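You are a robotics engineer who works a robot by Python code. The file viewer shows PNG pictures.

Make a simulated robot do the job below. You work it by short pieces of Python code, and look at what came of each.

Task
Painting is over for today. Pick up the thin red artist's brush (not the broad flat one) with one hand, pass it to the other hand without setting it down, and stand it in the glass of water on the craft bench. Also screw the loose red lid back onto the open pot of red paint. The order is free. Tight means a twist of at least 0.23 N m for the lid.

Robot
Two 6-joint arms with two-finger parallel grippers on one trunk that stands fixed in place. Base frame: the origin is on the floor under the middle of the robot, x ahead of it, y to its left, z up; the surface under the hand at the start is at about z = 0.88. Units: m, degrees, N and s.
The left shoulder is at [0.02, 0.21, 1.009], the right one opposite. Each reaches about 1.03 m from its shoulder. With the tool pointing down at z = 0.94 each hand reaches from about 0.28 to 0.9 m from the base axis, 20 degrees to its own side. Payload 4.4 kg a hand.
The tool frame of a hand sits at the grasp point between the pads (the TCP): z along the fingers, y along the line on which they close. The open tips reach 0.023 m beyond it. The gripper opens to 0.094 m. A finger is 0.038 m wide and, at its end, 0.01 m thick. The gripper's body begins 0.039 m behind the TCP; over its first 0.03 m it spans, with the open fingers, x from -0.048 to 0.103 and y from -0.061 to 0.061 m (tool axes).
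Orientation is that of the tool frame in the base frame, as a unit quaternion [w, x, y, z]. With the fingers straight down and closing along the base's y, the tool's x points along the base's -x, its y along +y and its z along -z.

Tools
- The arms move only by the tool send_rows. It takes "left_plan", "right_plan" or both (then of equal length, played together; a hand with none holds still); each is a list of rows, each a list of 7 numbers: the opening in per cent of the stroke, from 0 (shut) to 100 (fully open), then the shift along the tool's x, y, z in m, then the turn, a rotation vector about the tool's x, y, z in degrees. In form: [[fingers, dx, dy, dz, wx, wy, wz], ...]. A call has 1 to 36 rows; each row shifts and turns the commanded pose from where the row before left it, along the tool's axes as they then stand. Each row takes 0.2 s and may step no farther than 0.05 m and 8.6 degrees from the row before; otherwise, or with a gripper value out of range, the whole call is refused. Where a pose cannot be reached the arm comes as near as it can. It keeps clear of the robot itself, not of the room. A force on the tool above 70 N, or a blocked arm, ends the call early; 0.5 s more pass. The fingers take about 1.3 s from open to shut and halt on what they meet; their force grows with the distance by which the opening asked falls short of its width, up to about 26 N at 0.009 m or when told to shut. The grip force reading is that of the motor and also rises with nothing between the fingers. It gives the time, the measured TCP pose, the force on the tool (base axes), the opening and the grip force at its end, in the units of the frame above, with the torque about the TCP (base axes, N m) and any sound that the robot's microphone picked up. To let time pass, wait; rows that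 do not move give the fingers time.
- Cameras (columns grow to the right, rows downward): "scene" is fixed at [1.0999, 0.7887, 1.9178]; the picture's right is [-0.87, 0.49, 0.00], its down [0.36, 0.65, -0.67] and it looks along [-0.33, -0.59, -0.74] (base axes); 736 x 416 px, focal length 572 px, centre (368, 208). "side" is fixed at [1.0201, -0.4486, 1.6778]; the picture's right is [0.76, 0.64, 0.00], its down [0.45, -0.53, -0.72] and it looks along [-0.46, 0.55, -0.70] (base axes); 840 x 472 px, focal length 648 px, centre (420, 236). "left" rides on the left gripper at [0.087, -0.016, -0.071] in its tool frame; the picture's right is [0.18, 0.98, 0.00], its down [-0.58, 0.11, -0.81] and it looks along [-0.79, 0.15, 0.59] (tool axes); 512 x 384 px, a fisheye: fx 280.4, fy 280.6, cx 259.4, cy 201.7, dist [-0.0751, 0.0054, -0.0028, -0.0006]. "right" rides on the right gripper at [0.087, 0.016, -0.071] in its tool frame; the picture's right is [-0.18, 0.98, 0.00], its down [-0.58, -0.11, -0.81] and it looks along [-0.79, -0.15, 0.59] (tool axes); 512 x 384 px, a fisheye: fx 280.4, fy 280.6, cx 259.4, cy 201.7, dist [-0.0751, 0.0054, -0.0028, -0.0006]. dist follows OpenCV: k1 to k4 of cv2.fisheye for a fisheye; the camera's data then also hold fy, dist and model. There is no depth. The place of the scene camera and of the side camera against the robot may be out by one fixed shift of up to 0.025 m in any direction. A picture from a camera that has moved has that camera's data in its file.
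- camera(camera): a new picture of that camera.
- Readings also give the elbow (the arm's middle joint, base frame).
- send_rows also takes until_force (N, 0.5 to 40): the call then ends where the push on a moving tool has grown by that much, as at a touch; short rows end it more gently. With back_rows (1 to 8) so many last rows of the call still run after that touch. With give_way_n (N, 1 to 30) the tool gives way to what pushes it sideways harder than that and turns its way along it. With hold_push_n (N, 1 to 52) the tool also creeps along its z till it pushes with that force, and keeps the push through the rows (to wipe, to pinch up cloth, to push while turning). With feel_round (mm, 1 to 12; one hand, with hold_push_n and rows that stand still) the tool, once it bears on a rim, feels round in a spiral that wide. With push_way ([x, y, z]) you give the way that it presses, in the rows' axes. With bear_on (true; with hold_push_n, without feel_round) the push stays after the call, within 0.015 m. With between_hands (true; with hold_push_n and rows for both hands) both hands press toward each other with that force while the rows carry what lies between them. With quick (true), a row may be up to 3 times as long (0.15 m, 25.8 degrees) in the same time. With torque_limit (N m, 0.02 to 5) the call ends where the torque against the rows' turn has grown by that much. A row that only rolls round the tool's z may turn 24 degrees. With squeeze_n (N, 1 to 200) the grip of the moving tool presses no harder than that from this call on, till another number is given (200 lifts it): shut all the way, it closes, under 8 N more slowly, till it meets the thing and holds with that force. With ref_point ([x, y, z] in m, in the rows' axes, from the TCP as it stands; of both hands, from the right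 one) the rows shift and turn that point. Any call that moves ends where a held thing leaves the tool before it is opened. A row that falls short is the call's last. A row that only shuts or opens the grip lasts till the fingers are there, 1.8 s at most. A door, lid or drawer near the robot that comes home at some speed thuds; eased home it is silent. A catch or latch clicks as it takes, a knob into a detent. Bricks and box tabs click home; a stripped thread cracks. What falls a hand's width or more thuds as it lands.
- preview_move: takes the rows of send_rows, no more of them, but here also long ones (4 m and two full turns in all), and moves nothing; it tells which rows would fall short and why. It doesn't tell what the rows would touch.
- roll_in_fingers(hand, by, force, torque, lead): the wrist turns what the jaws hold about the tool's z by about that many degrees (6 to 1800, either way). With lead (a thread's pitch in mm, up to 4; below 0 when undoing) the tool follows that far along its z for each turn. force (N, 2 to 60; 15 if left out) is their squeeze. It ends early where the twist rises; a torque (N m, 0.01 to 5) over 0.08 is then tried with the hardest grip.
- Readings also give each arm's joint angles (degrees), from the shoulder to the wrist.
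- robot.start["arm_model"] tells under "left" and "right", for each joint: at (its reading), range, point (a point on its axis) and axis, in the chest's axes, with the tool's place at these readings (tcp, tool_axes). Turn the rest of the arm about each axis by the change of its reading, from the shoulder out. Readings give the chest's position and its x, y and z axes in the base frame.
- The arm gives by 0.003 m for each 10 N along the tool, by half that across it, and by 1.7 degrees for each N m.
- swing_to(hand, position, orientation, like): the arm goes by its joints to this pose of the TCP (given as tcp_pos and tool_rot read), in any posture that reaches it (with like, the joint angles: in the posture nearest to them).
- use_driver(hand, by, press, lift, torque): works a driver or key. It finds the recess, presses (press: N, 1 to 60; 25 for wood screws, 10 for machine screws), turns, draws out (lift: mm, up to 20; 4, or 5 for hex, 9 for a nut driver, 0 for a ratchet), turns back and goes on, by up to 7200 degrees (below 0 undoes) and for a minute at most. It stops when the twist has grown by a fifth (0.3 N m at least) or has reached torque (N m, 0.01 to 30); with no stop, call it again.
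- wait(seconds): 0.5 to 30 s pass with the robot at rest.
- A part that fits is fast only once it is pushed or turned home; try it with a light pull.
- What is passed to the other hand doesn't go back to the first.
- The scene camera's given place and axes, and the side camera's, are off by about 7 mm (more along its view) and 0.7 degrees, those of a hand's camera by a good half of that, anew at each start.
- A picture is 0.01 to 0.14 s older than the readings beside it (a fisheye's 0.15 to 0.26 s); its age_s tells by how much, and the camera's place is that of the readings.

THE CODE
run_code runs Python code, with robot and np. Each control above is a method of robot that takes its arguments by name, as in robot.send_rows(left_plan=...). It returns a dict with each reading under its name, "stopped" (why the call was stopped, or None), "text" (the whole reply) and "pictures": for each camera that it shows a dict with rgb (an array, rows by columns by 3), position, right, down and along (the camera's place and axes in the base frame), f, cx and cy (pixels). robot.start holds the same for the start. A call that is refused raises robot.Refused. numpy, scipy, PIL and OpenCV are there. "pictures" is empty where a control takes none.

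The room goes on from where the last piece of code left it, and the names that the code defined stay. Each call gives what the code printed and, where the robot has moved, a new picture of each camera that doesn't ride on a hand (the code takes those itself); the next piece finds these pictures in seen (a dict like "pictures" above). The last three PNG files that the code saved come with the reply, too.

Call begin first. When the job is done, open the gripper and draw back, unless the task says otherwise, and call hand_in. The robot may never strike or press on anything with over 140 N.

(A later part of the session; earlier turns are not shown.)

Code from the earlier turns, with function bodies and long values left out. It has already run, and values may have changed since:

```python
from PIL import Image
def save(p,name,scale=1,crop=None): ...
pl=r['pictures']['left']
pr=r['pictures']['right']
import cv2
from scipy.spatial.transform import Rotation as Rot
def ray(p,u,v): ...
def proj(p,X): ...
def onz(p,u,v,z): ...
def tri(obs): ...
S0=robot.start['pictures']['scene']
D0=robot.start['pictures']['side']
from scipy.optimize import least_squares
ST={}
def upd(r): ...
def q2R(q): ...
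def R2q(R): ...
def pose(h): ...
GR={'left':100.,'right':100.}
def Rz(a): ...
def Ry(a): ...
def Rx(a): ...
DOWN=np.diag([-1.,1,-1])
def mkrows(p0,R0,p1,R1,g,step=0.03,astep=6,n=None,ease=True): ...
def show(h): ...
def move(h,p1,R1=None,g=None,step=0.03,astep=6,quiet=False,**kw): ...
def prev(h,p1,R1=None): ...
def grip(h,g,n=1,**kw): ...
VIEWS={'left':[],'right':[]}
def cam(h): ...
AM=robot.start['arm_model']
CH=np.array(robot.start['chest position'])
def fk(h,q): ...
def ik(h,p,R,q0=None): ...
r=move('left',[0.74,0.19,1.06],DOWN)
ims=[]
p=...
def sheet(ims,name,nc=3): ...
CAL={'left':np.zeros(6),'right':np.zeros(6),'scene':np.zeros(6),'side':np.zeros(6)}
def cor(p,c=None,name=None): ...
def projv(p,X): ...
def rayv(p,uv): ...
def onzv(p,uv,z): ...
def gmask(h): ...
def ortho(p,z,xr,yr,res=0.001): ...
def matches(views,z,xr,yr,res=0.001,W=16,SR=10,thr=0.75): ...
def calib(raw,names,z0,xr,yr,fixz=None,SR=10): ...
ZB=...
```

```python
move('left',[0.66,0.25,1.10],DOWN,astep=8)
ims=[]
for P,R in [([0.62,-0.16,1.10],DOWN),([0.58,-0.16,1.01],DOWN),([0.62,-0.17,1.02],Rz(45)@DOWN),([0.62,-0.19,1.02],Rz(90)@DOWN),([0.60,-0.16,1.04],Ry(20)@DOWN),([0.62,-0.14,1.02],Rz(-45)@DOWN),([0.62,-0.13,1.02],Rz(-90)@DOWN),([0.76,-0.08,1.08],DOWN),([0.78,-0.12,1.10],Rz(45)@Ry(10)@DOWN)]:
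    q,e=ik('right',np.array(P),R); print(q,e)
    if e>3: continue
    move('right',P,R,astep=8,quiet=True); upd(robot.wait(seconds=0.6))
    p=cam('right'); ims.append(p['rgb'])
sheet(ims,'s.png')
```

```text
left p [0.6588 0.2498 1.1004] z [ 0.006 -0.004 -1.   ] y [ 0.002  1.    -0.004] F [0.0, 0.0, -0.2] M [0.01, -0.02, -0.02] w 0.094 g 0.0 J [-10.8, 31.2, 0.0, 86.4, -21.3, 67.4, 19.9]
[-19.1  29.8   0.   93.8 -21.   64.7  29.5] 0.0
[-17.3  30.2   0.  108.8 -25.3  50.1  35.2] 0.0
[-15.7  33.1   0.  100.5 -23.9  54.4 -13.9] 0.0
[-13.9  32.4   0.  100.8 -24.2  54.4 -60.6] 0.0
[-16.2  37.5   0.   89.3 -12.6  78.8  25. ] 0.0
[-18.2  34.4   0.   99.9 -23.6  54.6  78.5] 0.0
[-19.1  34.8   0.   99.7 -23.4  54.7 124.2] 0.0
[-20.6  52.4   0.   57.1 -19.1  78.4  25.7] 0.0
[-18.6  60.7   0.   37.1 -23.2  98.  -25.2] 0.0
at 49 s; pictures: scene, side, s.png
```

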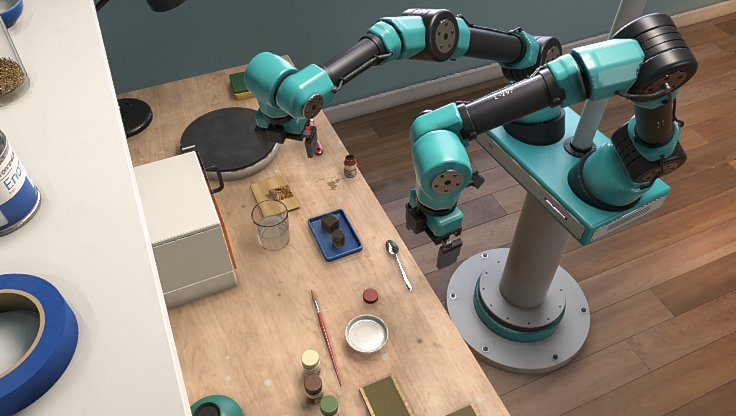

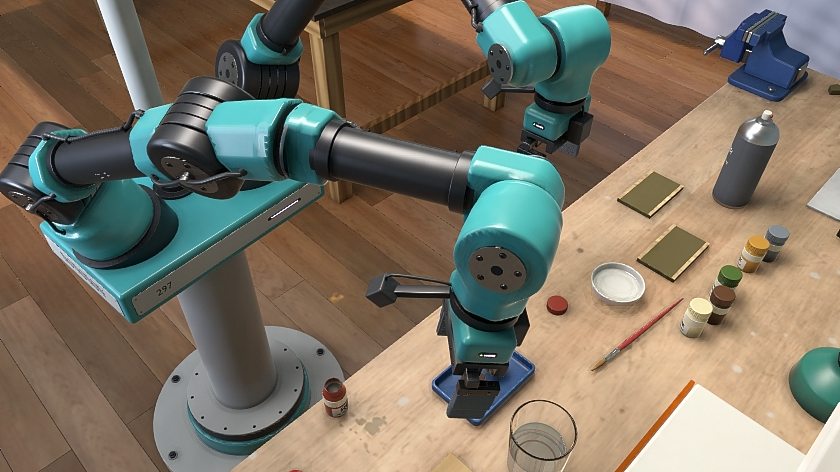

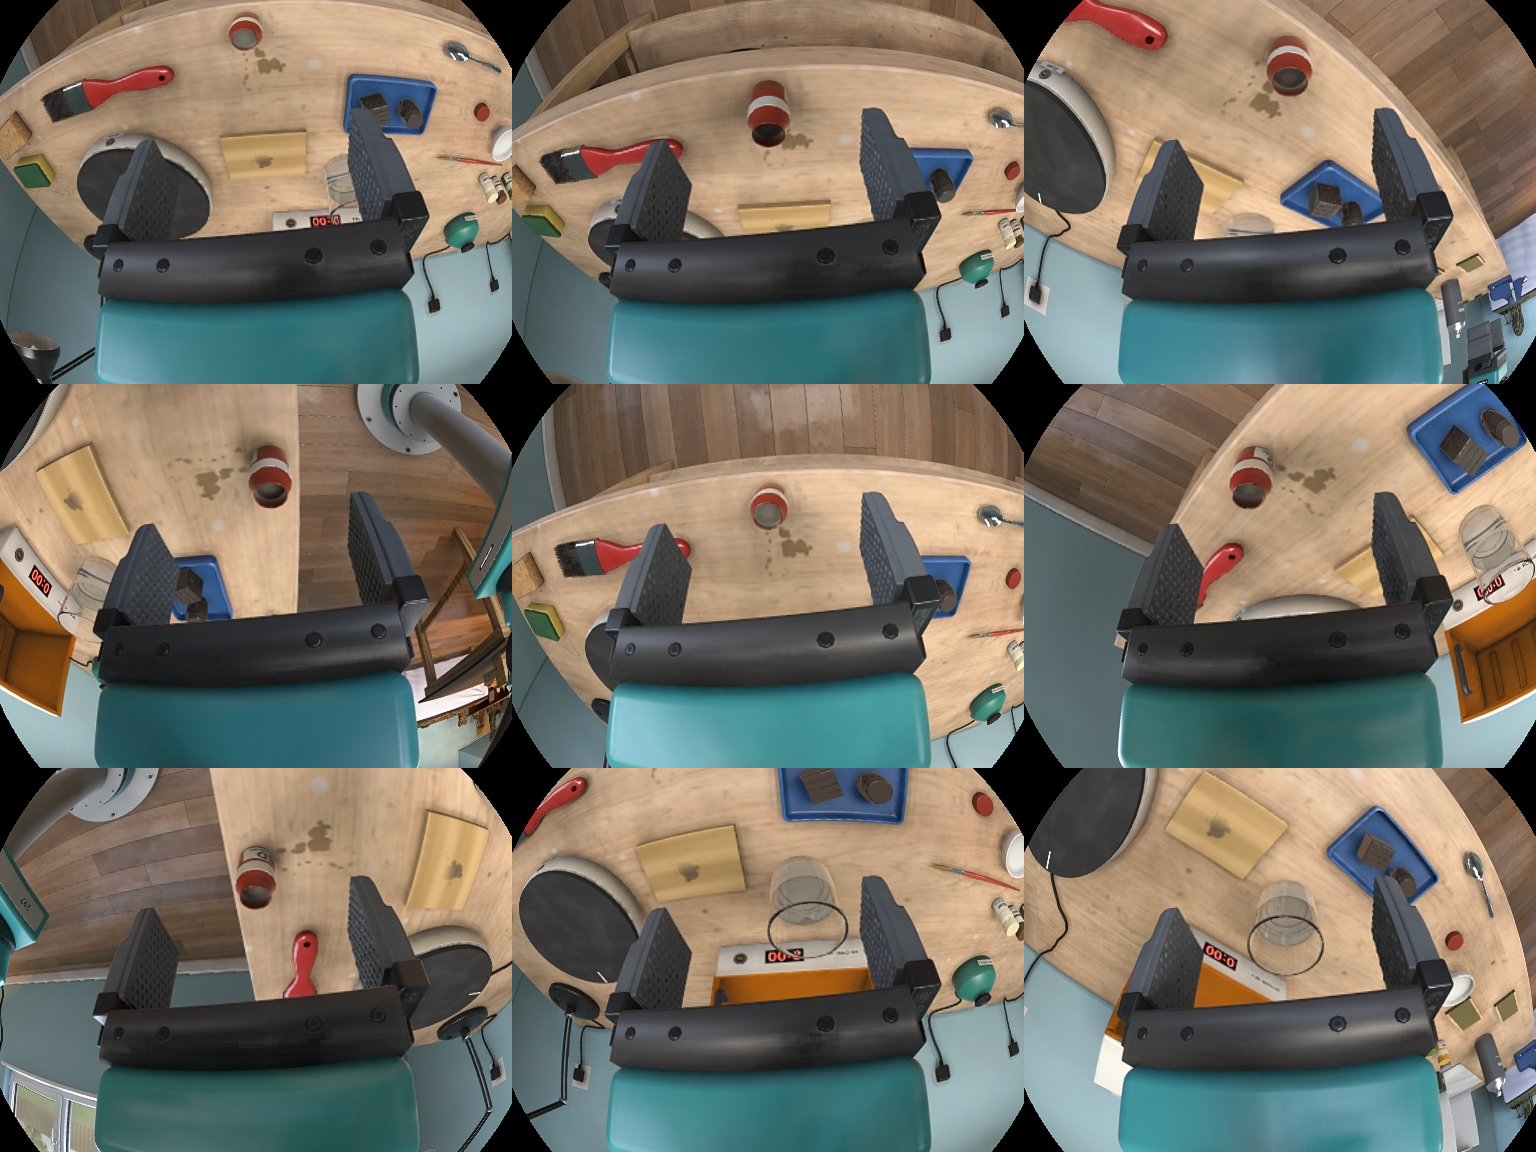

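```python
zr=ZB
for it in range(2): zr=calib(VIEWS['right'],['right']*len(VIEWS['right']),zr,(0.58,0.95),(-0.4,0.15))
def crop(p,X,half,sc):
    u,v=proj(p,X); u=int(round(u));v=int(round(v))
    im=Image.fromarray(np.asarray(p['rgb'],np.uint8)).crop((u-half,v-half,u+half,v+half)).resize((2*half*sc,2*half*sc),Image.BICUBIC)
    return np.array(im),(u-half,v-half)
def circ(c,r,n=60,ax=None):
    a=np.linspace(0,2*np.pi,n)
    B=np.eye(3) if ax is None else ax
    return np.array(c)+r*(np.outer(np.cos(a),B[:,0])+np.outer(np.sin(a),B[:,1]))
def overlay(p,X,half,sc,curves,dots=True):
    im,(u0,v0)=crop(p,X,half,sc); im=im.copy()
    cols=[(0,255,0),(0,255,255),(255,255,0),(255,0,255),(0,0,255)]
    for k,C in enumerate(curves):
        uv=(projv(p,np.atleast_2d(C))-[u0,v0]+0.5)*sc-0.5
        for a in uv:
            if abs(a).max()<1e4: cv2.circle(im,(int(round(a[0])),int(round(a[1]))),1,cols[k%5],-1)
    return im
POT=np.array([0.612,-0.160,0.94])
ims=[]
for p in VIEWS['right'][2:8]:
    im,o=crop(cor(p),POT-[0,0,0.02],45,5); ims.append(im); print(o)
sheet(ims,'s.png')
```

```text
1141 matches 35 pairs; med before 3.90874919295342 after 0.4615745845373137 z 0.8800118613261378
right [ 0.0032  0.0025 -0.0118] [-0.2961  0.0421  0.066 ]
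1937 matches 45 pairs; med before 0.5075787305832274 after 0.47552455924332326 z 0.8798109940245695
right [ 0.0032  0.0025 -0.0119] [-0.2989  0.0555  0.0552]
(221, 74)
(229, 31)
(228, 63)
(222, 78)
(186, 46)
(206, 66)
at 49 s; pictures: s.png
```

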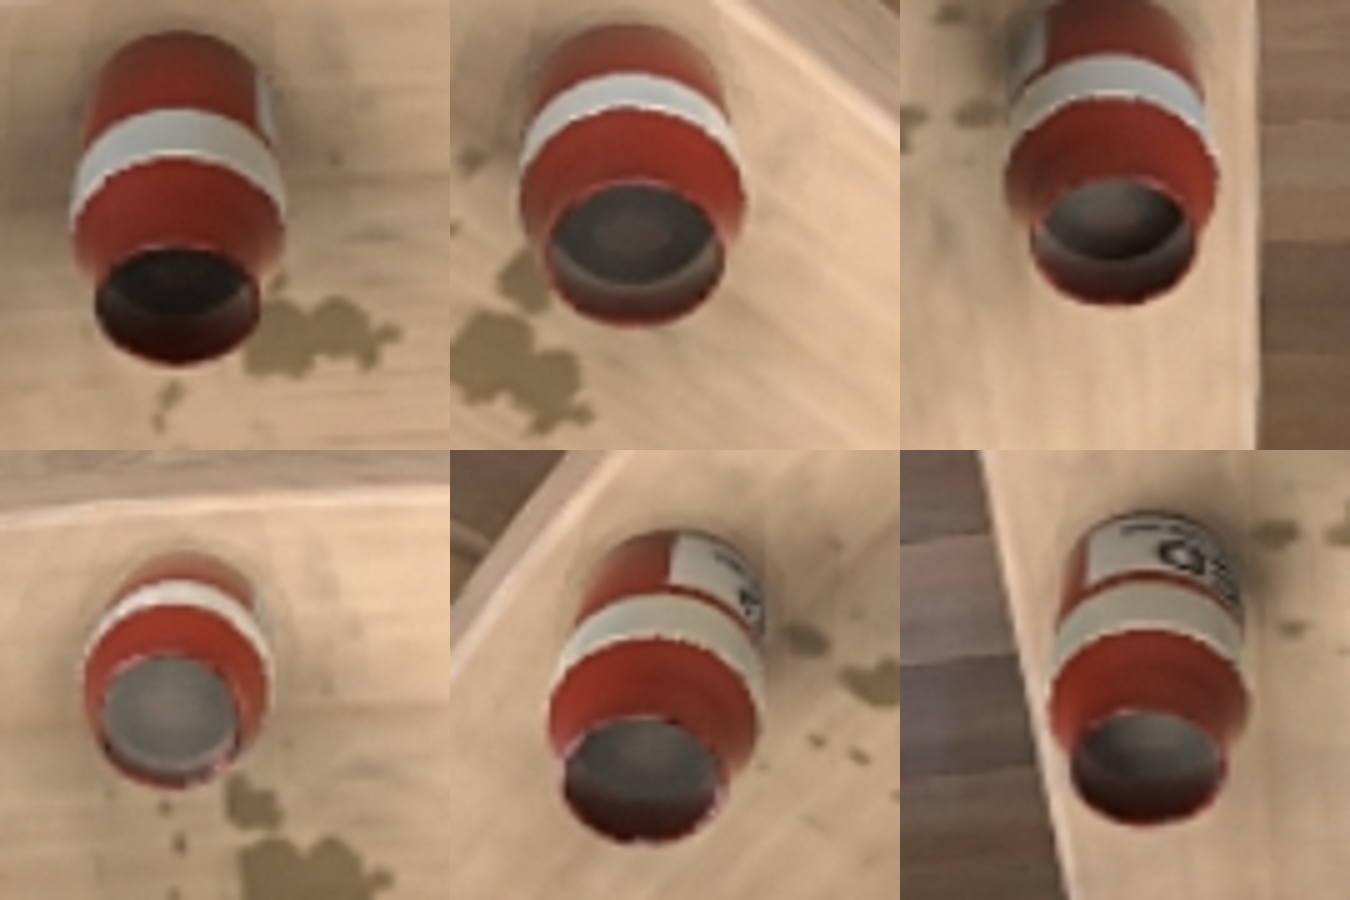

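```python
move('right',[0.60,-0.28,1.10],DOWN,astep=8)
move('left',[0.70,0.29,0.96],DOWN,g=50)
move('left',[0.70,0.29,0.925],DOWN,step=0.015)
p=cam('left');VIEWS['left'].pop(); save(p,'l.png',2)
r=upd(robot.send_rows(left_plan=[[50,0,0,0.002,0,0,0]]*16,until_force=3)); print(r['stopped']); show('left')
r=upd(robot.wait(seconds=0.6)); show('left')
ptouch=pose('left')[0]
move('left',[0.70,0.29,0.96],DOWN)
```

```text
right p [ 0.5996 -0.2811  1.1014] z [ 0.002  0.    -1.   ] y [-0.004  1.    -0.   ] F [0.2, 0.3, -0.8] M [-0.03, -0.01, 0.0] w 0.094 g 0.1 J [-8.9, 23.6, 0.0, 97.6, -22.2, 63.7, 19.5]
left p [0.6997 0.2896 0.9583] z [-0.     0.004 -1.   ] y [-0.008  1.     0.004] F [-0.2, -0.2, 0.2] M [0.01, -0.01, 0.0] w 0.0466 g 0.0 J [-2.7, 42.0, 0.0, 86.1, -24.7, 55.5, 17.9]
left p [0.7023 0.2923 0.9267] z [-0.004 -0.006 -1.   ] y [ 0.002  1.    -0.006] F [0.0, -0.1, 0.3] M [-0.03, -0.02, 0.01] w 0.0466 g 0.0 J [-1.6, 44.2, 0.0, 86.9, -25.1, 52.6, 17.6]
stopped in row 14 (left hand): the force on the tool changed by as much as was asked; the commanded pose now lies on the row's line, as far along as the tool got
left p [0.7004 0.2915 0.9035] z [-0.004 -0.006 -1.   ] y [ 0.002  1.    -0.006] F [0.0, -0.1, 0.7] M [-0.01, 0.0, -0.01] w 0.0466 g 0.0 J [-0.9, 45.5, 0.0, 88.0, -26.1, 50.1, 18.4]
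left p [0.7004 0.2916 0.9036] z [-0.004 -0.006 -1.   ] y [ 0.002  1.    -0.006] F [0.2, 0.3, 0.8] M [0.03, -0.01, 0.01] w 0.0466 g 0.0 J [-0.8, 45.6, 0.0, 87.9, -26.1, 50.2, 18.3]
left p [0.6997 0.2897 0.9598] z [ 0.     0.002 -1.   ] y [0.002 1.    0.002] F [-0.7, -0.2, 0.5] M [0.03, -0.07, 0.01] w 0.0466 g 0.0 J [-2.8, 41.9, 0.0, 86.4, -24.8, 55.4, 17.6]
at 59 s; pictures: scene, side, l.png
```

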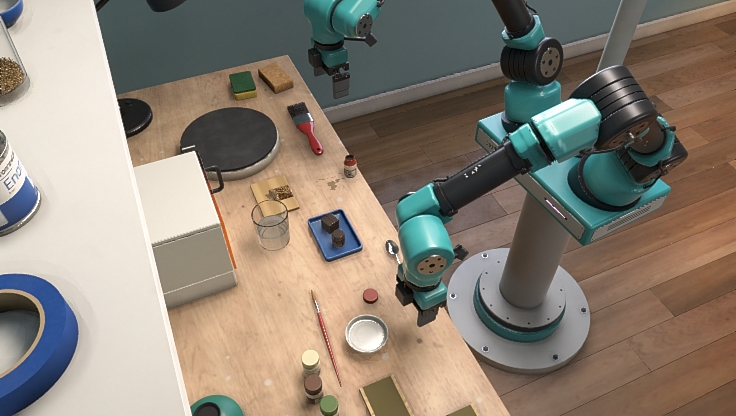

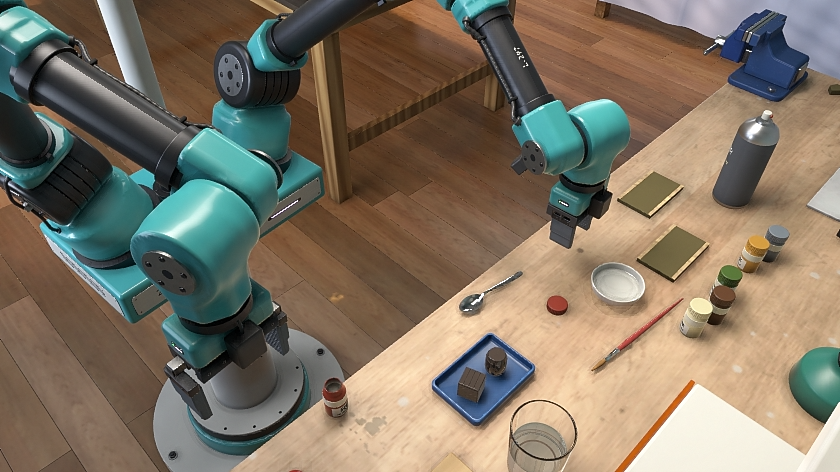

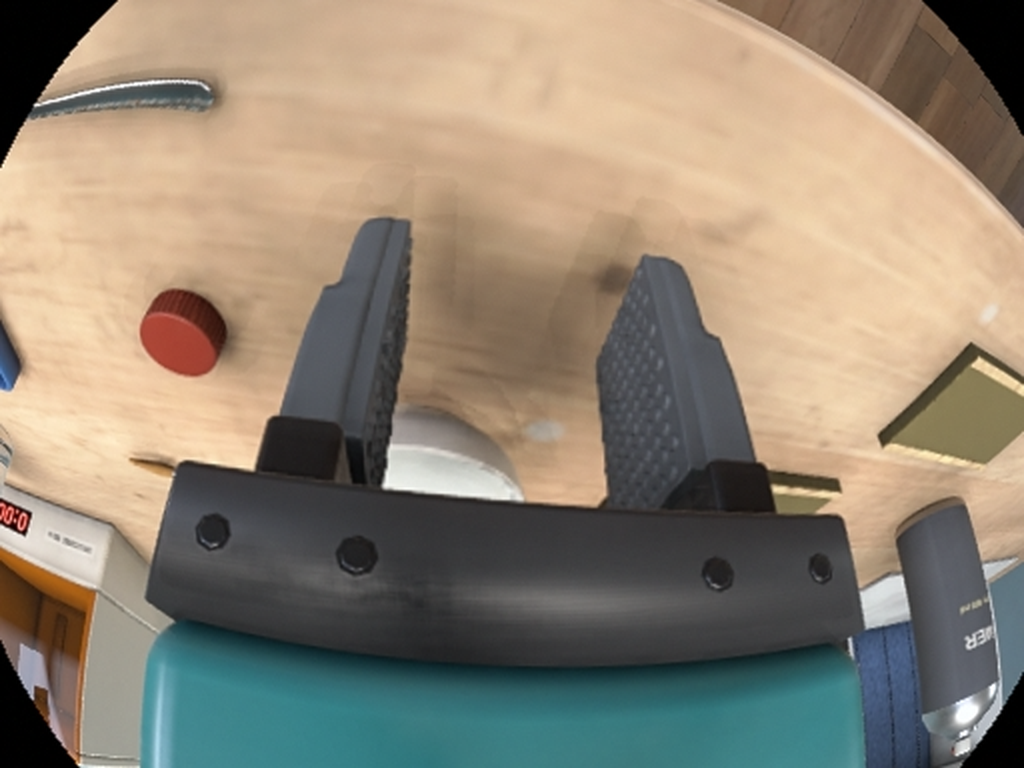

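```python
ZB=0.880
plow=p
raw=VIEWS['left']+VIEWS['right']; names=[v['hand'] for v in raw]
for it in range(2): calib(raw,names,ZB,(0.58,0.98),(-0.4,0.45),fixz=ZB)
V=VIEWS['right'][2:8]; offs=[(221,74),(229,31),(228,63),(222,78),(186,46),(206,66)]
cs=[(177,305),(637-450,252),(1113-900,241),(171,720-450),(645-450,779-450),(1148-900,768-450)]
obs=[(cor(v),o[0]+(c[0]+.5)/5-.5,o[1]+(c[1]+.5)/5-.5) for v,o,c in zip(V,offs,cs)]
POT,res=tri(obs); print(POT,res)
ims=[overlay(cor(v),POT-[0,0,0.02],45,5,[circ(POT,0.0125,30),circ([POT[0],POT[1],ZB],0.0165,30),circ([POT[0],POT[1],ZB+0.048],0.0165,30)]) for v in V]
sheet(ims,'s.png')
LID=np.array([0.750,0.186,0.893])
ims=[overlay(cor(v),LID,32,7,[circ(LID,0.015,30),circ([LID[0],LID[1],ZB],0.015,30)]) for v in VIEWS['left'][1:6]+[plow]]
sheet(ims,'s2.png')
```

```text
9518 matches 158 pairs; med before 1.3986192643640205 after 0.6300749732974786 z 0.8813978840253517
left [0.0024 0.0006 0.0031] [-0.0053 -0.4589  0.2137]
right [ 0.0033  0.0036 -0.0126] [-0.2276  0.0834 -0.0072]
9750 matches 159 pairs; med before 0.9288409128779263 after 0.6296534038545687 z 0.8813810291742922
left [0.0023 0.0004 0.0033] [-0.0052 -0.4483  0.2206]
right [ 0.0033  0.0036 -0.0127] [-0.2244  0.079  -0.0064]
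[ 0.6133 -0.1679  0.9358] [0.0002, 0.0015, 0.0005, 0.0003, 0.001, 0.0009]
at 59 s; pictures: s.png, s2.png
```

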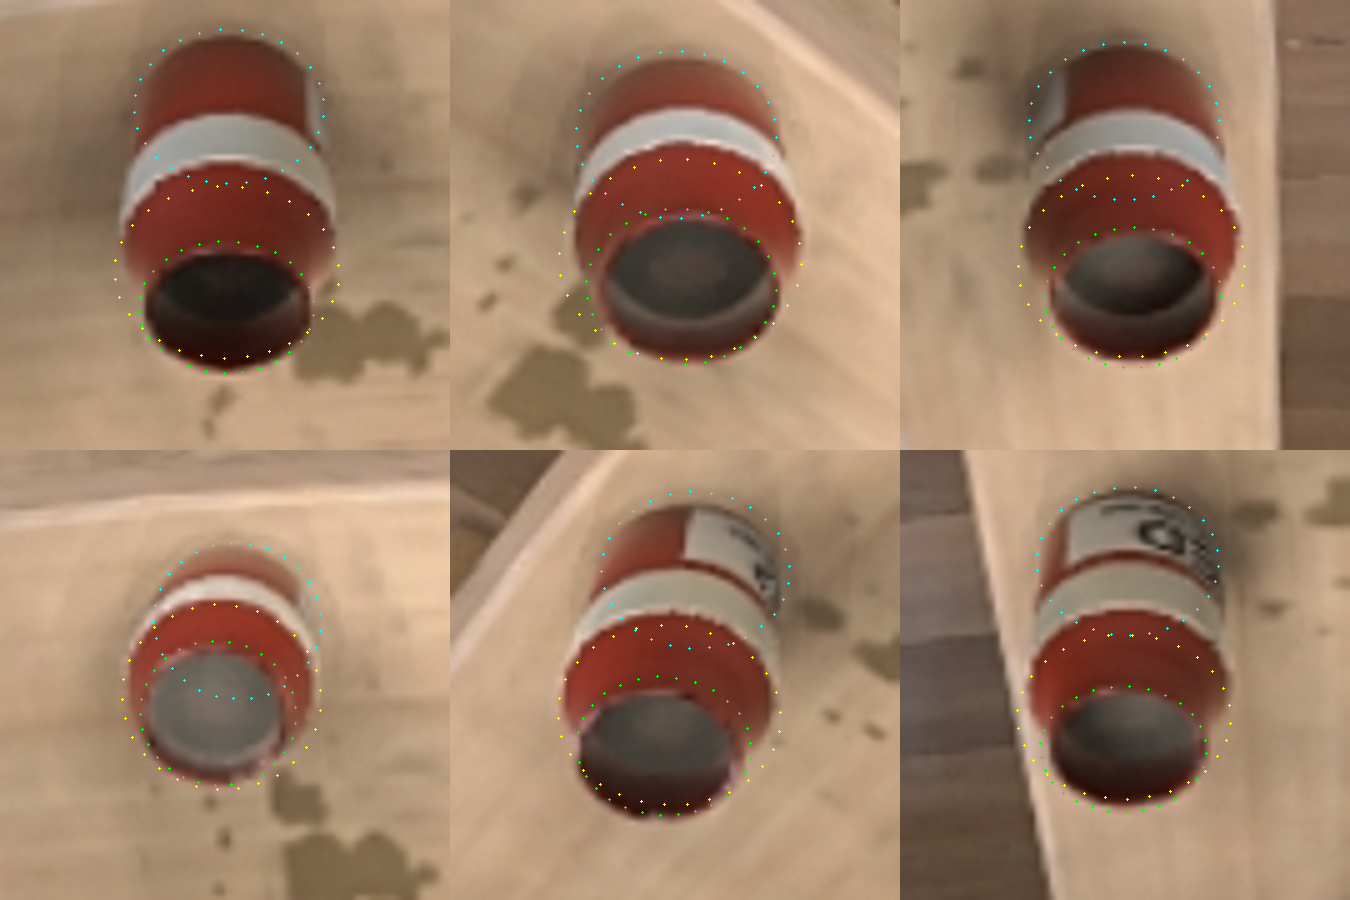

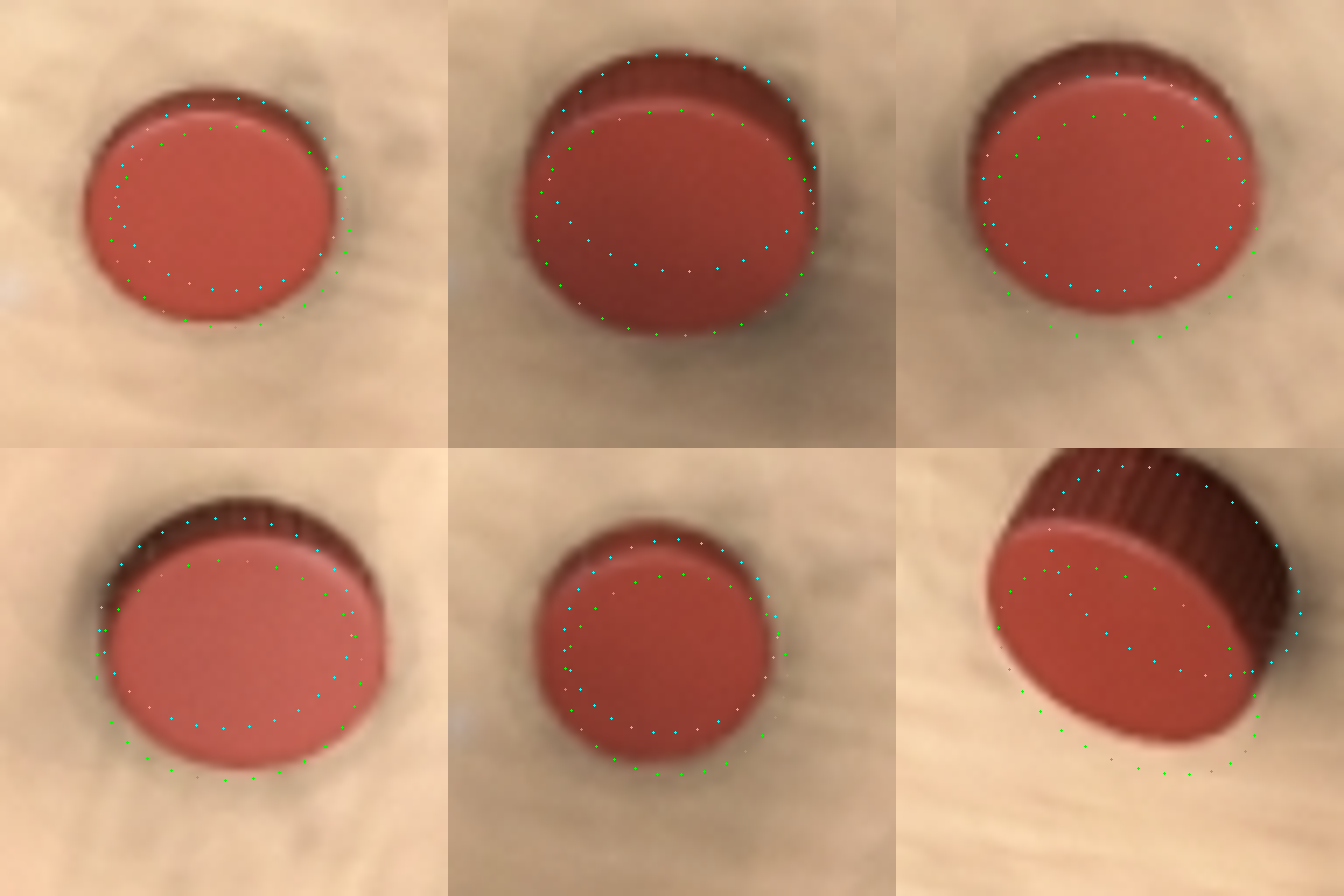

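```python
def calib1(h,z,xr,yr,raw=None):
    raw=raw or VIEWS[h]
    M=matches([cor(p) for p in raw],z,xr,yr)
    pairs=sorted(set(map(tuple,M[:,:2].astype(int))))
    G=[(i,j,M[(M[:,0]==i)&(M[:,1]==j)]) for i,j in pairs]
    def f(x):
        V=[cor(p,x) for p in raw]
        r=[((onzv(V[i],m[:,2:4],z)-onzv(V[j],m[:,4:6],z))[:,:2]).ravel()*1000 for i,j,m in G]
        return np.concatenate(r)
    s=least_squares(f,CAL[h],loss='soft_l1',f_scale=0.5,x_scale=0.001)
    CAL[h]=s.x; print(h,len(M),np.median(abs(s.fun)),s.x[:3],np.degrees(s.x[3:]))
calib1('left',0.8805,(0.6,1.0),(-0.2,0.45)); calib1('right',0.8805,(0.58,0.95),(-0.4,0.15))
def redcontour(p,X,half=40,sc=4,thr=0.50):
    im,(u0,v0)=crop(p,X,half,sc); f=im.astype(float); red=f[...,0]/(f.sum(2)+1)
    m=(red>thr).astype(np.uint8); m=cv2.morphologyEx(m,cv2.MORPH_CLOSE,np.ones((5,5),np.uint8))
    cs,_=cv2.findContours(m,cv2.RETR_EXTERNAL,cv2.CHAIN_APPROX_NONE); c=max(cs,key=cv2.contourArea)[:,0,:]
    return (c[::6]+0.5)/sc-0.5+[u0,v0]
def silres(p,pts,curves):
    uv=projv(p,np.vstack(curves)); a=np.linspace(0,2*np.pi,24,endpoint=False); N=np.stack([np.cos(a),np.sin(a)])
    return (uv@N).max(0)-(pts@N).max(0)
VL=[cor(v) for v in VIEWS['left'][1:7]]
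CT=[redcontour(v,LID) for v in VL]
def f(x): return np.concatenate([silres(v,c,[circ([x[0],x[1],0.8805],x[2]),circ([x[0],x[1],0.8805+x[3]],x[2])]) for v,c in zip(VL,CT)])
s=least_squares(f,[0.75,0.185,0.016,0.012],x_scale=0.001); print(s.x,np.std(s.fun))
for v,c in zip(VL,CT):
    t=least_squares(lambda x:silres(v,c,[circ([x[0],x[1],0.8805],x[2]),circ([x[0],x[1],0.8805+x[3]],x[2])]),s.x,x_scale=0.001); print(t.x,np.std(t.fun))
LID=np.array([s.x[0],s.x[1],0.8805+s.x[3]])
obs=[(cor(v),o[0]+(c[0]+.5)/5-.5,o[1]+(c[1]+.5)/5-.5) for v,o,c in zip(V,offs,cs)]
POT,res=tri(obs); print(POT,res)
for yaw in(0,15,30,45):
  for pitch in (0,10,20,30):
    # right hand side grasp: z forward, pitched down, camera side up
    R=Rz(yaw)@Ry(-(90-pitch))@DOWN
    q,e=ik('right',np.array([0.61,-0.168,0.90]),R); print(yaw,pitch,R[:,2],R[:,0],q,e,fk('right',q)[2][3])
```

```text
left 2552 0.7348476474607624 [ 0.0019 -0.0007  0.004 ] [-0.0442 -0.4678  0.2898]
right 1938 0.49397722187562165 [ 0.0032  0.0031 -0.0123] [-0.2948  0.0536  0.0527]
[0.7491 0.1833 0.0154 0.0103] 0.8497786793724893
[0.7499 0.183  0.0155 0.0089] 0.11580394977995538
[0.75   0.1847 0.0156 0.0102] 0.11771963336958395
[0.7488 0.1825 0.0155 0.0095] 0.15243862158990648
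[0.749  0.1837 0.0153 0.0104] 0.18334026454257843
[0.7482 0.1824 0.0154 0.0092] 0.09849968147147262
[0.7494 0.1828 0.0156 0.0095] 0.14073777847564453
[ 0.6133 -0.168   0.9356] [0.0001, 0.0014, 0.0004, 0.0004, 0.0009, 0.0008]
0 0 [ 1.  0. -0.] [-0.  0. -1.] [ -9.9  52.    0.  130.2   9.9 -92.2 -19.7] 0.0 [ 0.407  -0.2332  1.2717]
0 10 [ 0.9848  0.     -0.1736] [-0.1736  0.     -0.9848] [-11.1  48.    0.  130.   14.6 -78.7 -20.9] 0.0 [ 0.387  -0.2382  1.2984]
0 20 [ 0.9397  0.     -0.342 ] [-0.342   0.     -0.9397] [-12.   44.3   0.  128.4  20.1 -64.3 -23.9] 0.0 [ 0.3673 -0.2446  1.3212]
0 30 [ 0.866  0.    -0.5  ] [-0.5    0.    -0.866] [-12.4  41.1   0.  125.2  27.6 -49.6 -30. ] 0.0 [ 0.3495 -0.2525  1.339 ]
15 0 [ 0.9659  0.2588 -0.    ] [-0. -0. -1.] [ -3.8  49.5   0.  133.5 -10.3 -87.9 -20. ] 0.0 [ 0.4005 -0.2788  1.2731]
15 10 [ 0.9513  0.2549 -0.1736] [-0.1677 -0.0449 -0.9848] [ -5.4  45.6   0.  133.3  -5.3 -74.4 -19.9] 0.0 [ 0.3803 -0.2792  1.2999]
15 20 [ 0.9077  0.2432 -0.342 ] [-0.3304 -0.0885 -0.9397] [ -7.   42.1   0.  131.7   0.  -59.9 -21.2] 0.0 [ 0.3605 -0.2793  1.3229]
15 30 [ 0.8365  0.2241 -0.5   ] [-0.483  -0.1294 -0.866 ] [ -8.4  39.3   0.  128.6   6.8 -44.8 -25. ] 0.0 [ 0.3435 -0.2793  1.3403]
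30 0 [ 0.866  0.5   -0.   ] [-0. -0. -1.] [  2.8  47.4   0.  133.9 -31.1 -81.2 -18.2] 0.0 [ 0.3906 -0.3244  1.2711]
30 10 [ 0.8529  0.4924 -0.1736] [-0.1504 -0.0868 -0.9848] [  0.9  43.7   0.  133.9 -26.6 -68.4 -17.2] 0.0 [ 0.3718 -0.3206  1.2975]
30 20 [ 0.8138  0.4698 -0.342 ] [-0.2962 -0.171  -0.9397] [ -1.2  40.4   0.  132.7 -22.  -54.8 -16.9] 0.0 [ 0.3533 -0.3156  1.3203]
30 30 [ 0.75   0.433 -0.5  ] [-0.433 -0.25  -0.866] [ -3.4  37.9   0.  130.4 -17.  -40.6 -17.9] 0.0 [ 0.3381 -0.3092  1.3378]
45 0 [ 0.7071  0.7071 -0.    ] [-0. -0. -1.] [  8.9  46.3   0.  131.4 -52.5 -74.6 -12.6] 0.0 [ 0.3811 -0.363   1.2646]
45 10 [ 0.6964  0.6964 -0.1736] [-0.1228 -0.1228 -0.9848] [  7.   42.8   0.  131.8 -49.4 -62.7 -10.9] 0.0 [ 0.3643 -0.3571  1.29  ]
45 20 [ 0.6645  0.6645 -0.342 ] [-0.2418 -0.2418 -0.9397] [  4.8  39.8   0.  131.4 -46.7 -50.4  -9.2] 0.0 [ 0.3488 -0.3494  1.3117]
45 30 [ 0.6124  0.6124 -0.5   ] [-0.3536 -0.3536 -0.866 ] [  2.3  37.4   0.  130.1 -44.6 -37.6  -7.4] 0.0 [ 0.3354 -0.3399  1.3296]
at 59 s; pictures: none, as the robot has not moved
```

```python
RH=Ry(-90)@DOWN
# bench edge from the right camera
v=cor(VIEWS['right'][4]); print('edge',onz(v,298,20,0.88),onz(v,298,120,0.88),onz(v,297,200,0.88))
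for P in ([0.55,-0.20,1.08],[0.54,-0.168,0.98],[0.54,-0.168,0.902],[0.602,-0.168,0.902]):
    q,e=ik('right',np.array(P),RH,[-10,50,0,130,10,-90,-20]); print(P,q,e)
q,e=ik('right',np.array([0.56,-0.19,1.08]),RH,[-10,50,0,130,10,-90,-20])
r=upd(robot.swing_to(hand='right',position=[0.56,-0.19,1.08],orientation=R2q(RH),like=[float(a) for a in q])); print(r['stopped']); show('right')
p=cam('right');VIEWS['right'].pop(); save(p,'r.png',2)
```

```text
edge [ 0.5815 -0.219   0.88  ] [ 0.5928 -0.1145  0.88  ] [0.6043 0.0164 0.88  ]
[0.55, -0.2, 1.08] [-16.3  23.4   0.  140.   17.  -74.  -24.9] 0.0
[0.54, -0.168, 0.98] [-16.1  40.3   0.  142.3  16.2 -92.5 -19.3] 0.0
[0.54, -0.168, 0.902] [ -11.9   52.4    0.   140.7   12.3 -102.8  -17.3] 0.0
[0.602, -0.168, 0.902] [-10.2  51.7   0.  131.5  10.2 -93.2 -19.5] 0.0
None
right p [ 0.5597 -0.1898  1.0802] z [ 1.      0.0014 -0.    ] y [-0.0014  1.     -0.0042] F [0.3, -1.1, 0.1] M [-0.02, -0.05, 0.0] w 0.094 g 0.0 J [-17.3, 24.5, 0.0, 138.3, 18.0, -73.5, -25.4]
at 64 s; pictures: scene, side, r.png
```

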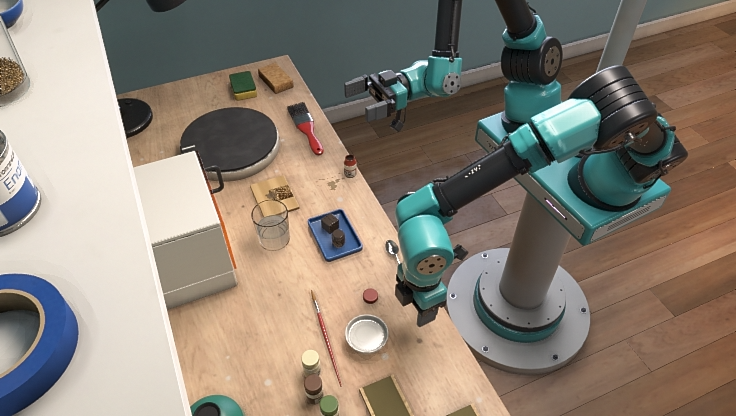

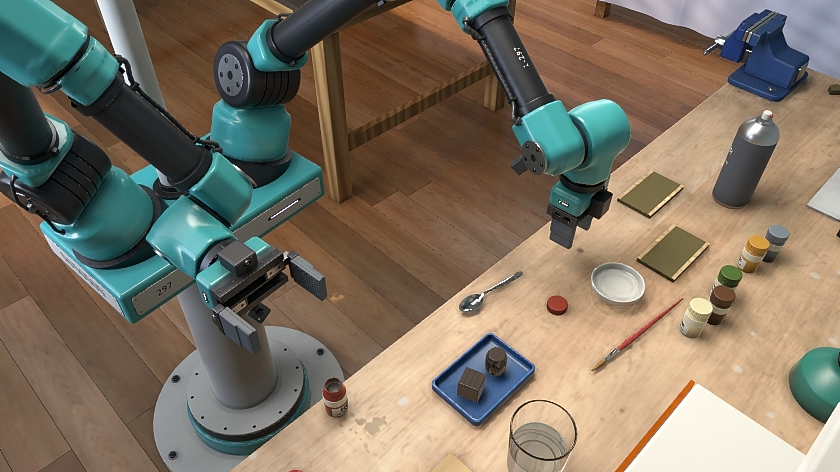

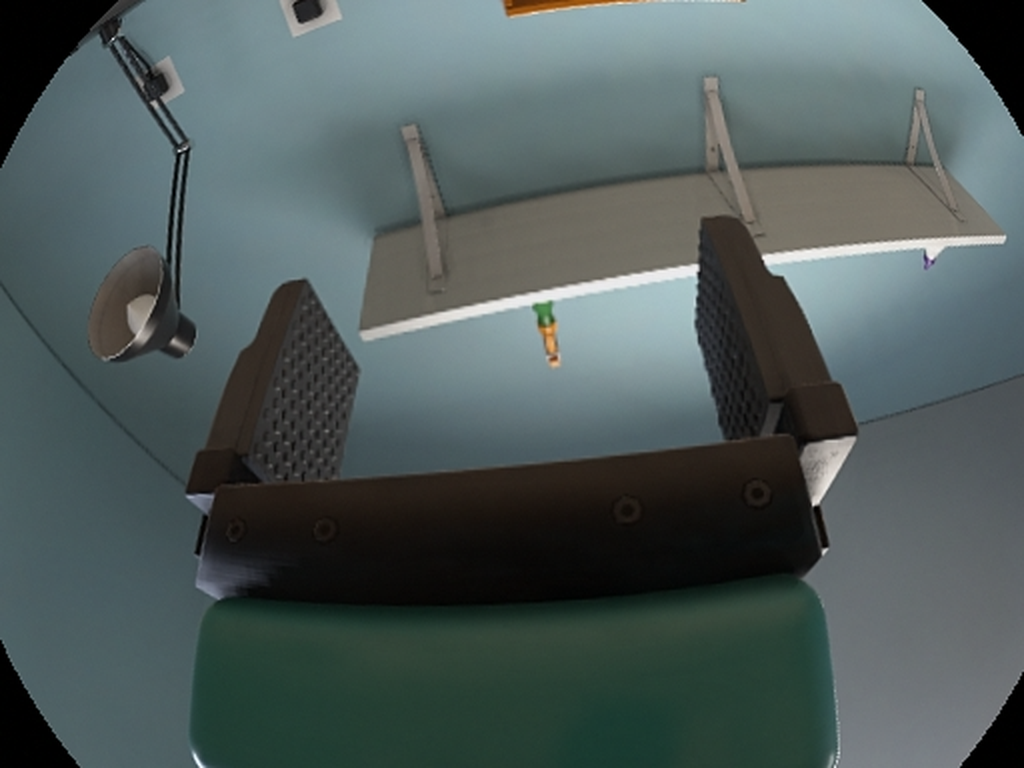

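```python
def settle(h,P,R,tol=0.0006,atol=0.35,n=4,gain=0.8):
    P=np.array(P,float)
    for i in range(n):
        p0,R0=pose(h); e=P-p0; rv=np.degrees(Rot.from_matrix(R0.T@R).as_rotvec())
        if np.linalg.norm(e)<tol and np.linalg.norm(rv)<atol: break
        row=[float(GR[h])]+[float(a) for a in gain*(R0.T@e)]+[float(a) for a in gain*rv]
        r=upd(robot.send_rows(**{h+'_plan':[row,[float(GR[h]),0,0,0,0,0,0]]}))
        if r['stopped']: print(r['stopped']);break
    show(h)
def look(h):
    p=cam(h); VIEWS[h].pop(); return p
move('right',[0.545,-0.168,0.98],RH,g=65,step=0.02)
move('right',[0.545,-0.168,0.904],RH,step=0.015,until_force=8)
settle('right',[0.545,-0.168,0.904],RH)
p=look('right'); save(p,'r.png',2)
Image.fromarray(overlay(cor(p),POT-[0,0,0.02],80,5,[circ(POT,0.012,30),circ([POT[0],POT[1],ZB],0.016,30),circ([POT[0],POT[1],ZB+0.044],0.016,30)])).save('s.png')
```

```text
right p [ 0.5474 -0.1689  0.9803] z [1.     0.0014 0.    ] y [-0.0014  1.      0.0014] F [-0.6, -0.2, 0.1] M [0.01, 0.01, 0.02] w 0.0608 g 0.1 J [-15.8, 40.4, 0.0, 141.5, 15.8, -91.8, -19.6]
right p [ 0.544  -0.1665  0.9037] z [ 1.      0.0028 -0.    ] y [-0.0028  1.     -0.0028] F [-0.4, 0.3, 0.2] M [-0.01, -0.01, -0.02] w 0.0608 g 0.1 J [-12.2, 52.2, 0.0, 140.3, 12.4, -102.2, -17.5]
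right p [ 0.5451 -0.1685  0.9039] z [ 1.      0.0014 -0.    ] y [-0.0014  1.     -0.0014] F [0.4, -0.3, -0.7] M [0.03, -0.02, -0.02] w 0.0608 g 0.1 J [-11.8, 52.0, 0.0, 140.2, 12.0, -101.9, -17.6]
at 71 s; pictures: scene, side, r.png, s.png
```

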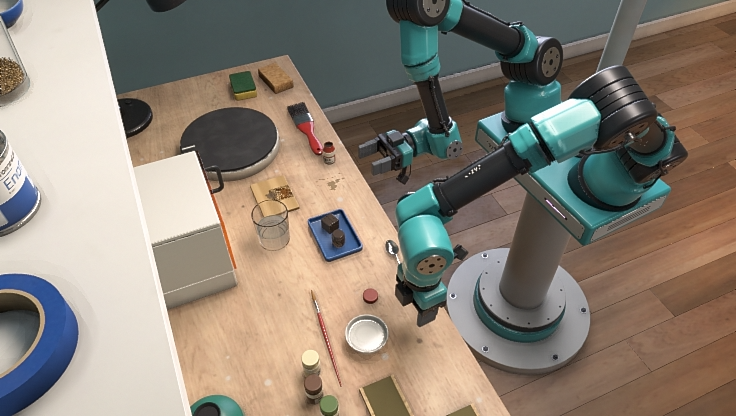

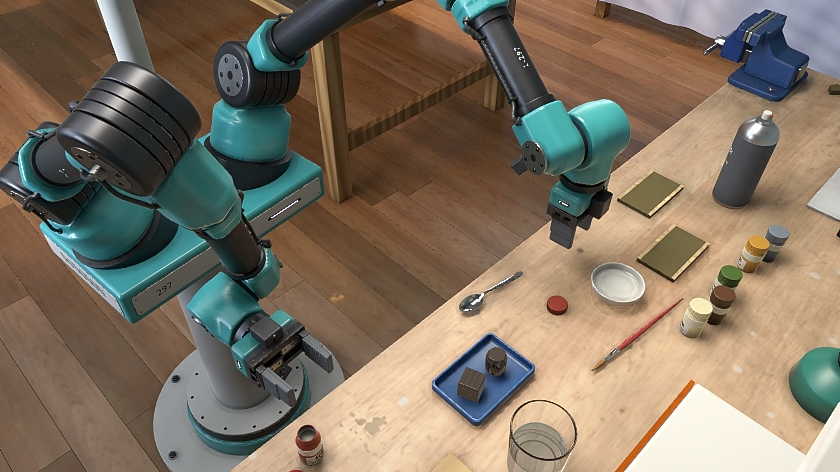

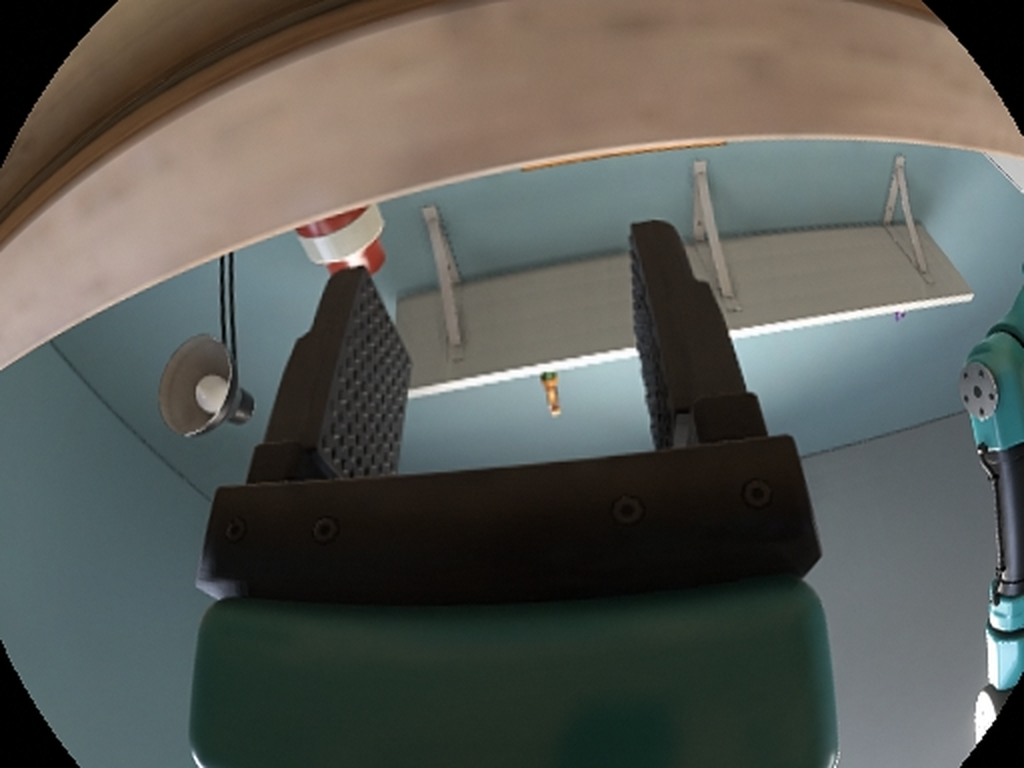

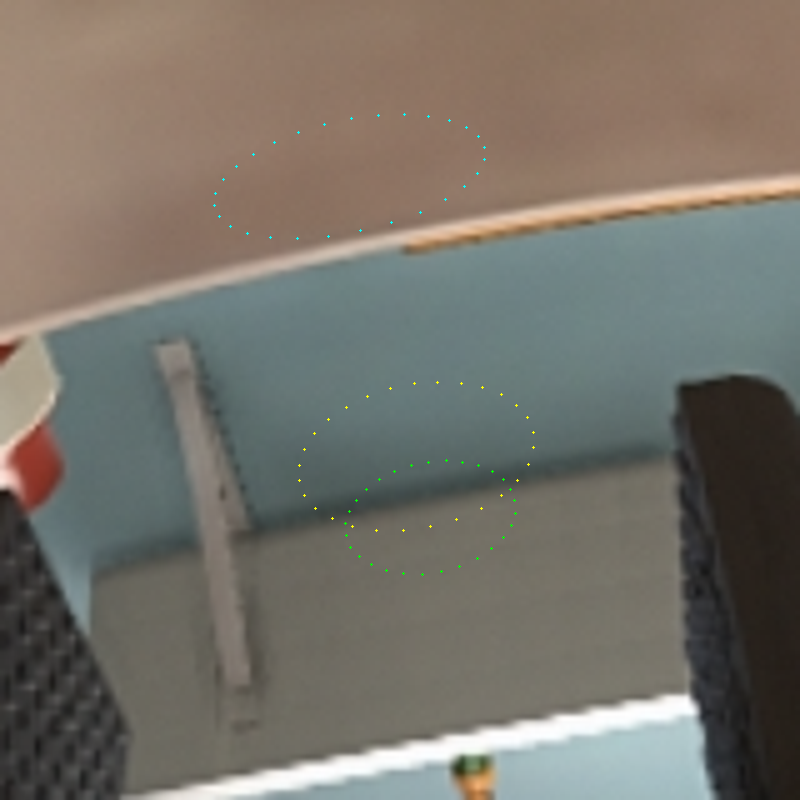

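```python
print({k:v for k,v in ST.items() if not k.startswith(('left','right'))})
r=upd(robot.wait(seconds=2)); print(r['text'])
S1=robot.camera(camera='scene')['pictures']['scene']; D1=robot.camera(camera='side')['pictures']['side']
print('old',onz(S0,350,158,0.9356),onz(D0,333.5,385.5,0.9356))
print('new',onz(S1,328.5,145,0.9356),onz(D1,307.5,433,0.9356))
a=np.array(Image.fromarray(S0['rgb']).crop((280,100,400,200)).resize((600,500),Image.BICUBIC))
b=np.array(Image.fromarray(S1['rgb']).crop((280,100,400,200)).resize((600,500),Image.BICUBIC))
c=np.array(Image.fromarray(D0['rgb']).crop((270,372,390,472)).resize((600,500),Image.BICUBIC))
d=np.array(Image.fromarray(D1['rgb']).crop((270,372,390,472)).resize((600,500),Image.BICUBIC))
sheet([a,b,c,d],'s.png',2)
```

```text
{'stopped': None, 'time_s': 70.7, 'chest position': [-0.0009, 0.0005, 1.0084], 'chest axes': [[1.0, 0.0, 0.0], [0.0, 1.0, 0.0], [0.0, 0.0, 1.0]], 'arm_model': {'left': {'at': [-25.16, 17.18, 0.0, 87.73, -18.12, 84.1, 28.45], 'range': [[-129.0, 129.0], [-84.0, 118.0], [0.0, 0.0], [2.0, 147.0], [-164.0, 164.0], [-115.0, 115.0], [-172.0, 172.0]], 'point': [[0.02, 0.1484, -0.1677], [0.02, 0.2096, 0.0], [0.0575, 0.239, 0.1319], [0.1805, 0.2878, 0.4341], [0.2937, 0.241, 0.4609], [0.5477, 0.1837, 0.4355], [0.5477, 0.1835, 0.3655]], 'axis': [[0.0, 0.3429, 0.9394], [0.4252, 0.8502, -0.3104], [0.0, 0.0, 0.0], [0.4252, 0.8502, -0.3104], [-0.8746, 0.4742, 0.1008], [0.4766, 0.8791, -0.0009], [-0.0013, 0.0018, 1.0]], 'slides': [False, False, False, False, False, False, False], 'tcp': [0.5479, 0.1833, 0.2585], 'tool_axes': [[-1.0, 0.0002, -0.0013], [0.0002, 1.0, -0.0018], [0.0013, -0.0018, -1.0]]}, 'right': {'at': [-11.53, 31.29, 0.0, 72.78, -19.89, 80.68, 15.59], 'range': [[-129.0, 129.0], [-84.0, 118.0], [0.0, 0.0], [2.0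, 147.0], [-164.0, 164.0], [-115.0, 115.0], [-172.0, 172.0]], 'point': [[0.02, -0.1484, -0.1677], [0.02, -0.2096, 0.0], [0.0914, -0.2371, 0.1176], [0.2923, -0.2872, 0.3744], [0.4147, -0.2675, 0.3933], [0.6731, -0.2686, 0.3525], [0.6731, -0.2686, 0.2825]], 'axis': [[0.0, 0.3429, -0.9394], [-0.1999, 0.9204, 0.336], [0.0, 0.0, 0.0], [-0.1999, 0.9204, 0.336], [0.9505, 0.2655, -0.1619], [-0.269, 0.9631, 0.0002], [0.0001, 0.0002, -1.0]], 'slides': [False, False, False, False, False, False, False], 'tcp': [0.6731, -0.2686, 0.1755], 'tool_axes': [[-1.0, -0.0002, -0.0001], [-0.0002, 1.0, 0.0002], [0.0001, 0.0002, -1.0]]}}, 'stopped in row 14 (left hand)': "the force on the tool changed by as much as was asked; the commanded pose now lies on the row's line, as far along as the tool got"}
time_s: 72.7
left_tcp_pos: [0.7, 0.2896, 0.9598]
left_tool_rot: [0.0, 0.001, 1.0, 0.001]
left_contact_force: [-0.5, 0.7, 0.1]
left_mean force: [0.05, 0.11, 0.14]
left_moment: [0.03, 0.01, 0.05]
left_gripper_width: 0.0466
left_grasp_force: 0.0
left_joint angles: [-2.8, 41.9, 0.0, 86.3, -24.7, 55.5, 17.6]
left_elbow: [0.3614, 0.3032, 1.3186]
right_tcp_pos: [0.5452, -0.1685, 0.9039]
right_tool_rot: [0.707, -0.002, 0.707, 0.001]
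right_contact_force: [0.3, 1.7, 0.5]
right_mean force: [0.24, -0.05, -0.01]
right_moment: [0.03, -0.03, -0.02]
right_gripper_width: 0.0608
right_grasp_force: 0.0
right_joint angles: [-11.8, 52.0, 0.0, 140.2, 12.0, -101.9, -17.6]
right_elbow: [0.4067, -0.2195, 1.2759]
chest position: [-0.0009, 0.0005, 1.0084]
chest axes: [[1.0, 0.0, 0.0], [0.0, 1.0, 0.0], [0.0, 0.0, 1.0]]
old [ 0.6234 -0.1564  0.9356] [ 0.6222 -0.1549  0.9356]
new [ 0.6487 -0.2266  0.9356] [ 0.6469 -0.2245  0.9356]
at 73 s; pictures: scene, side, s.png
```

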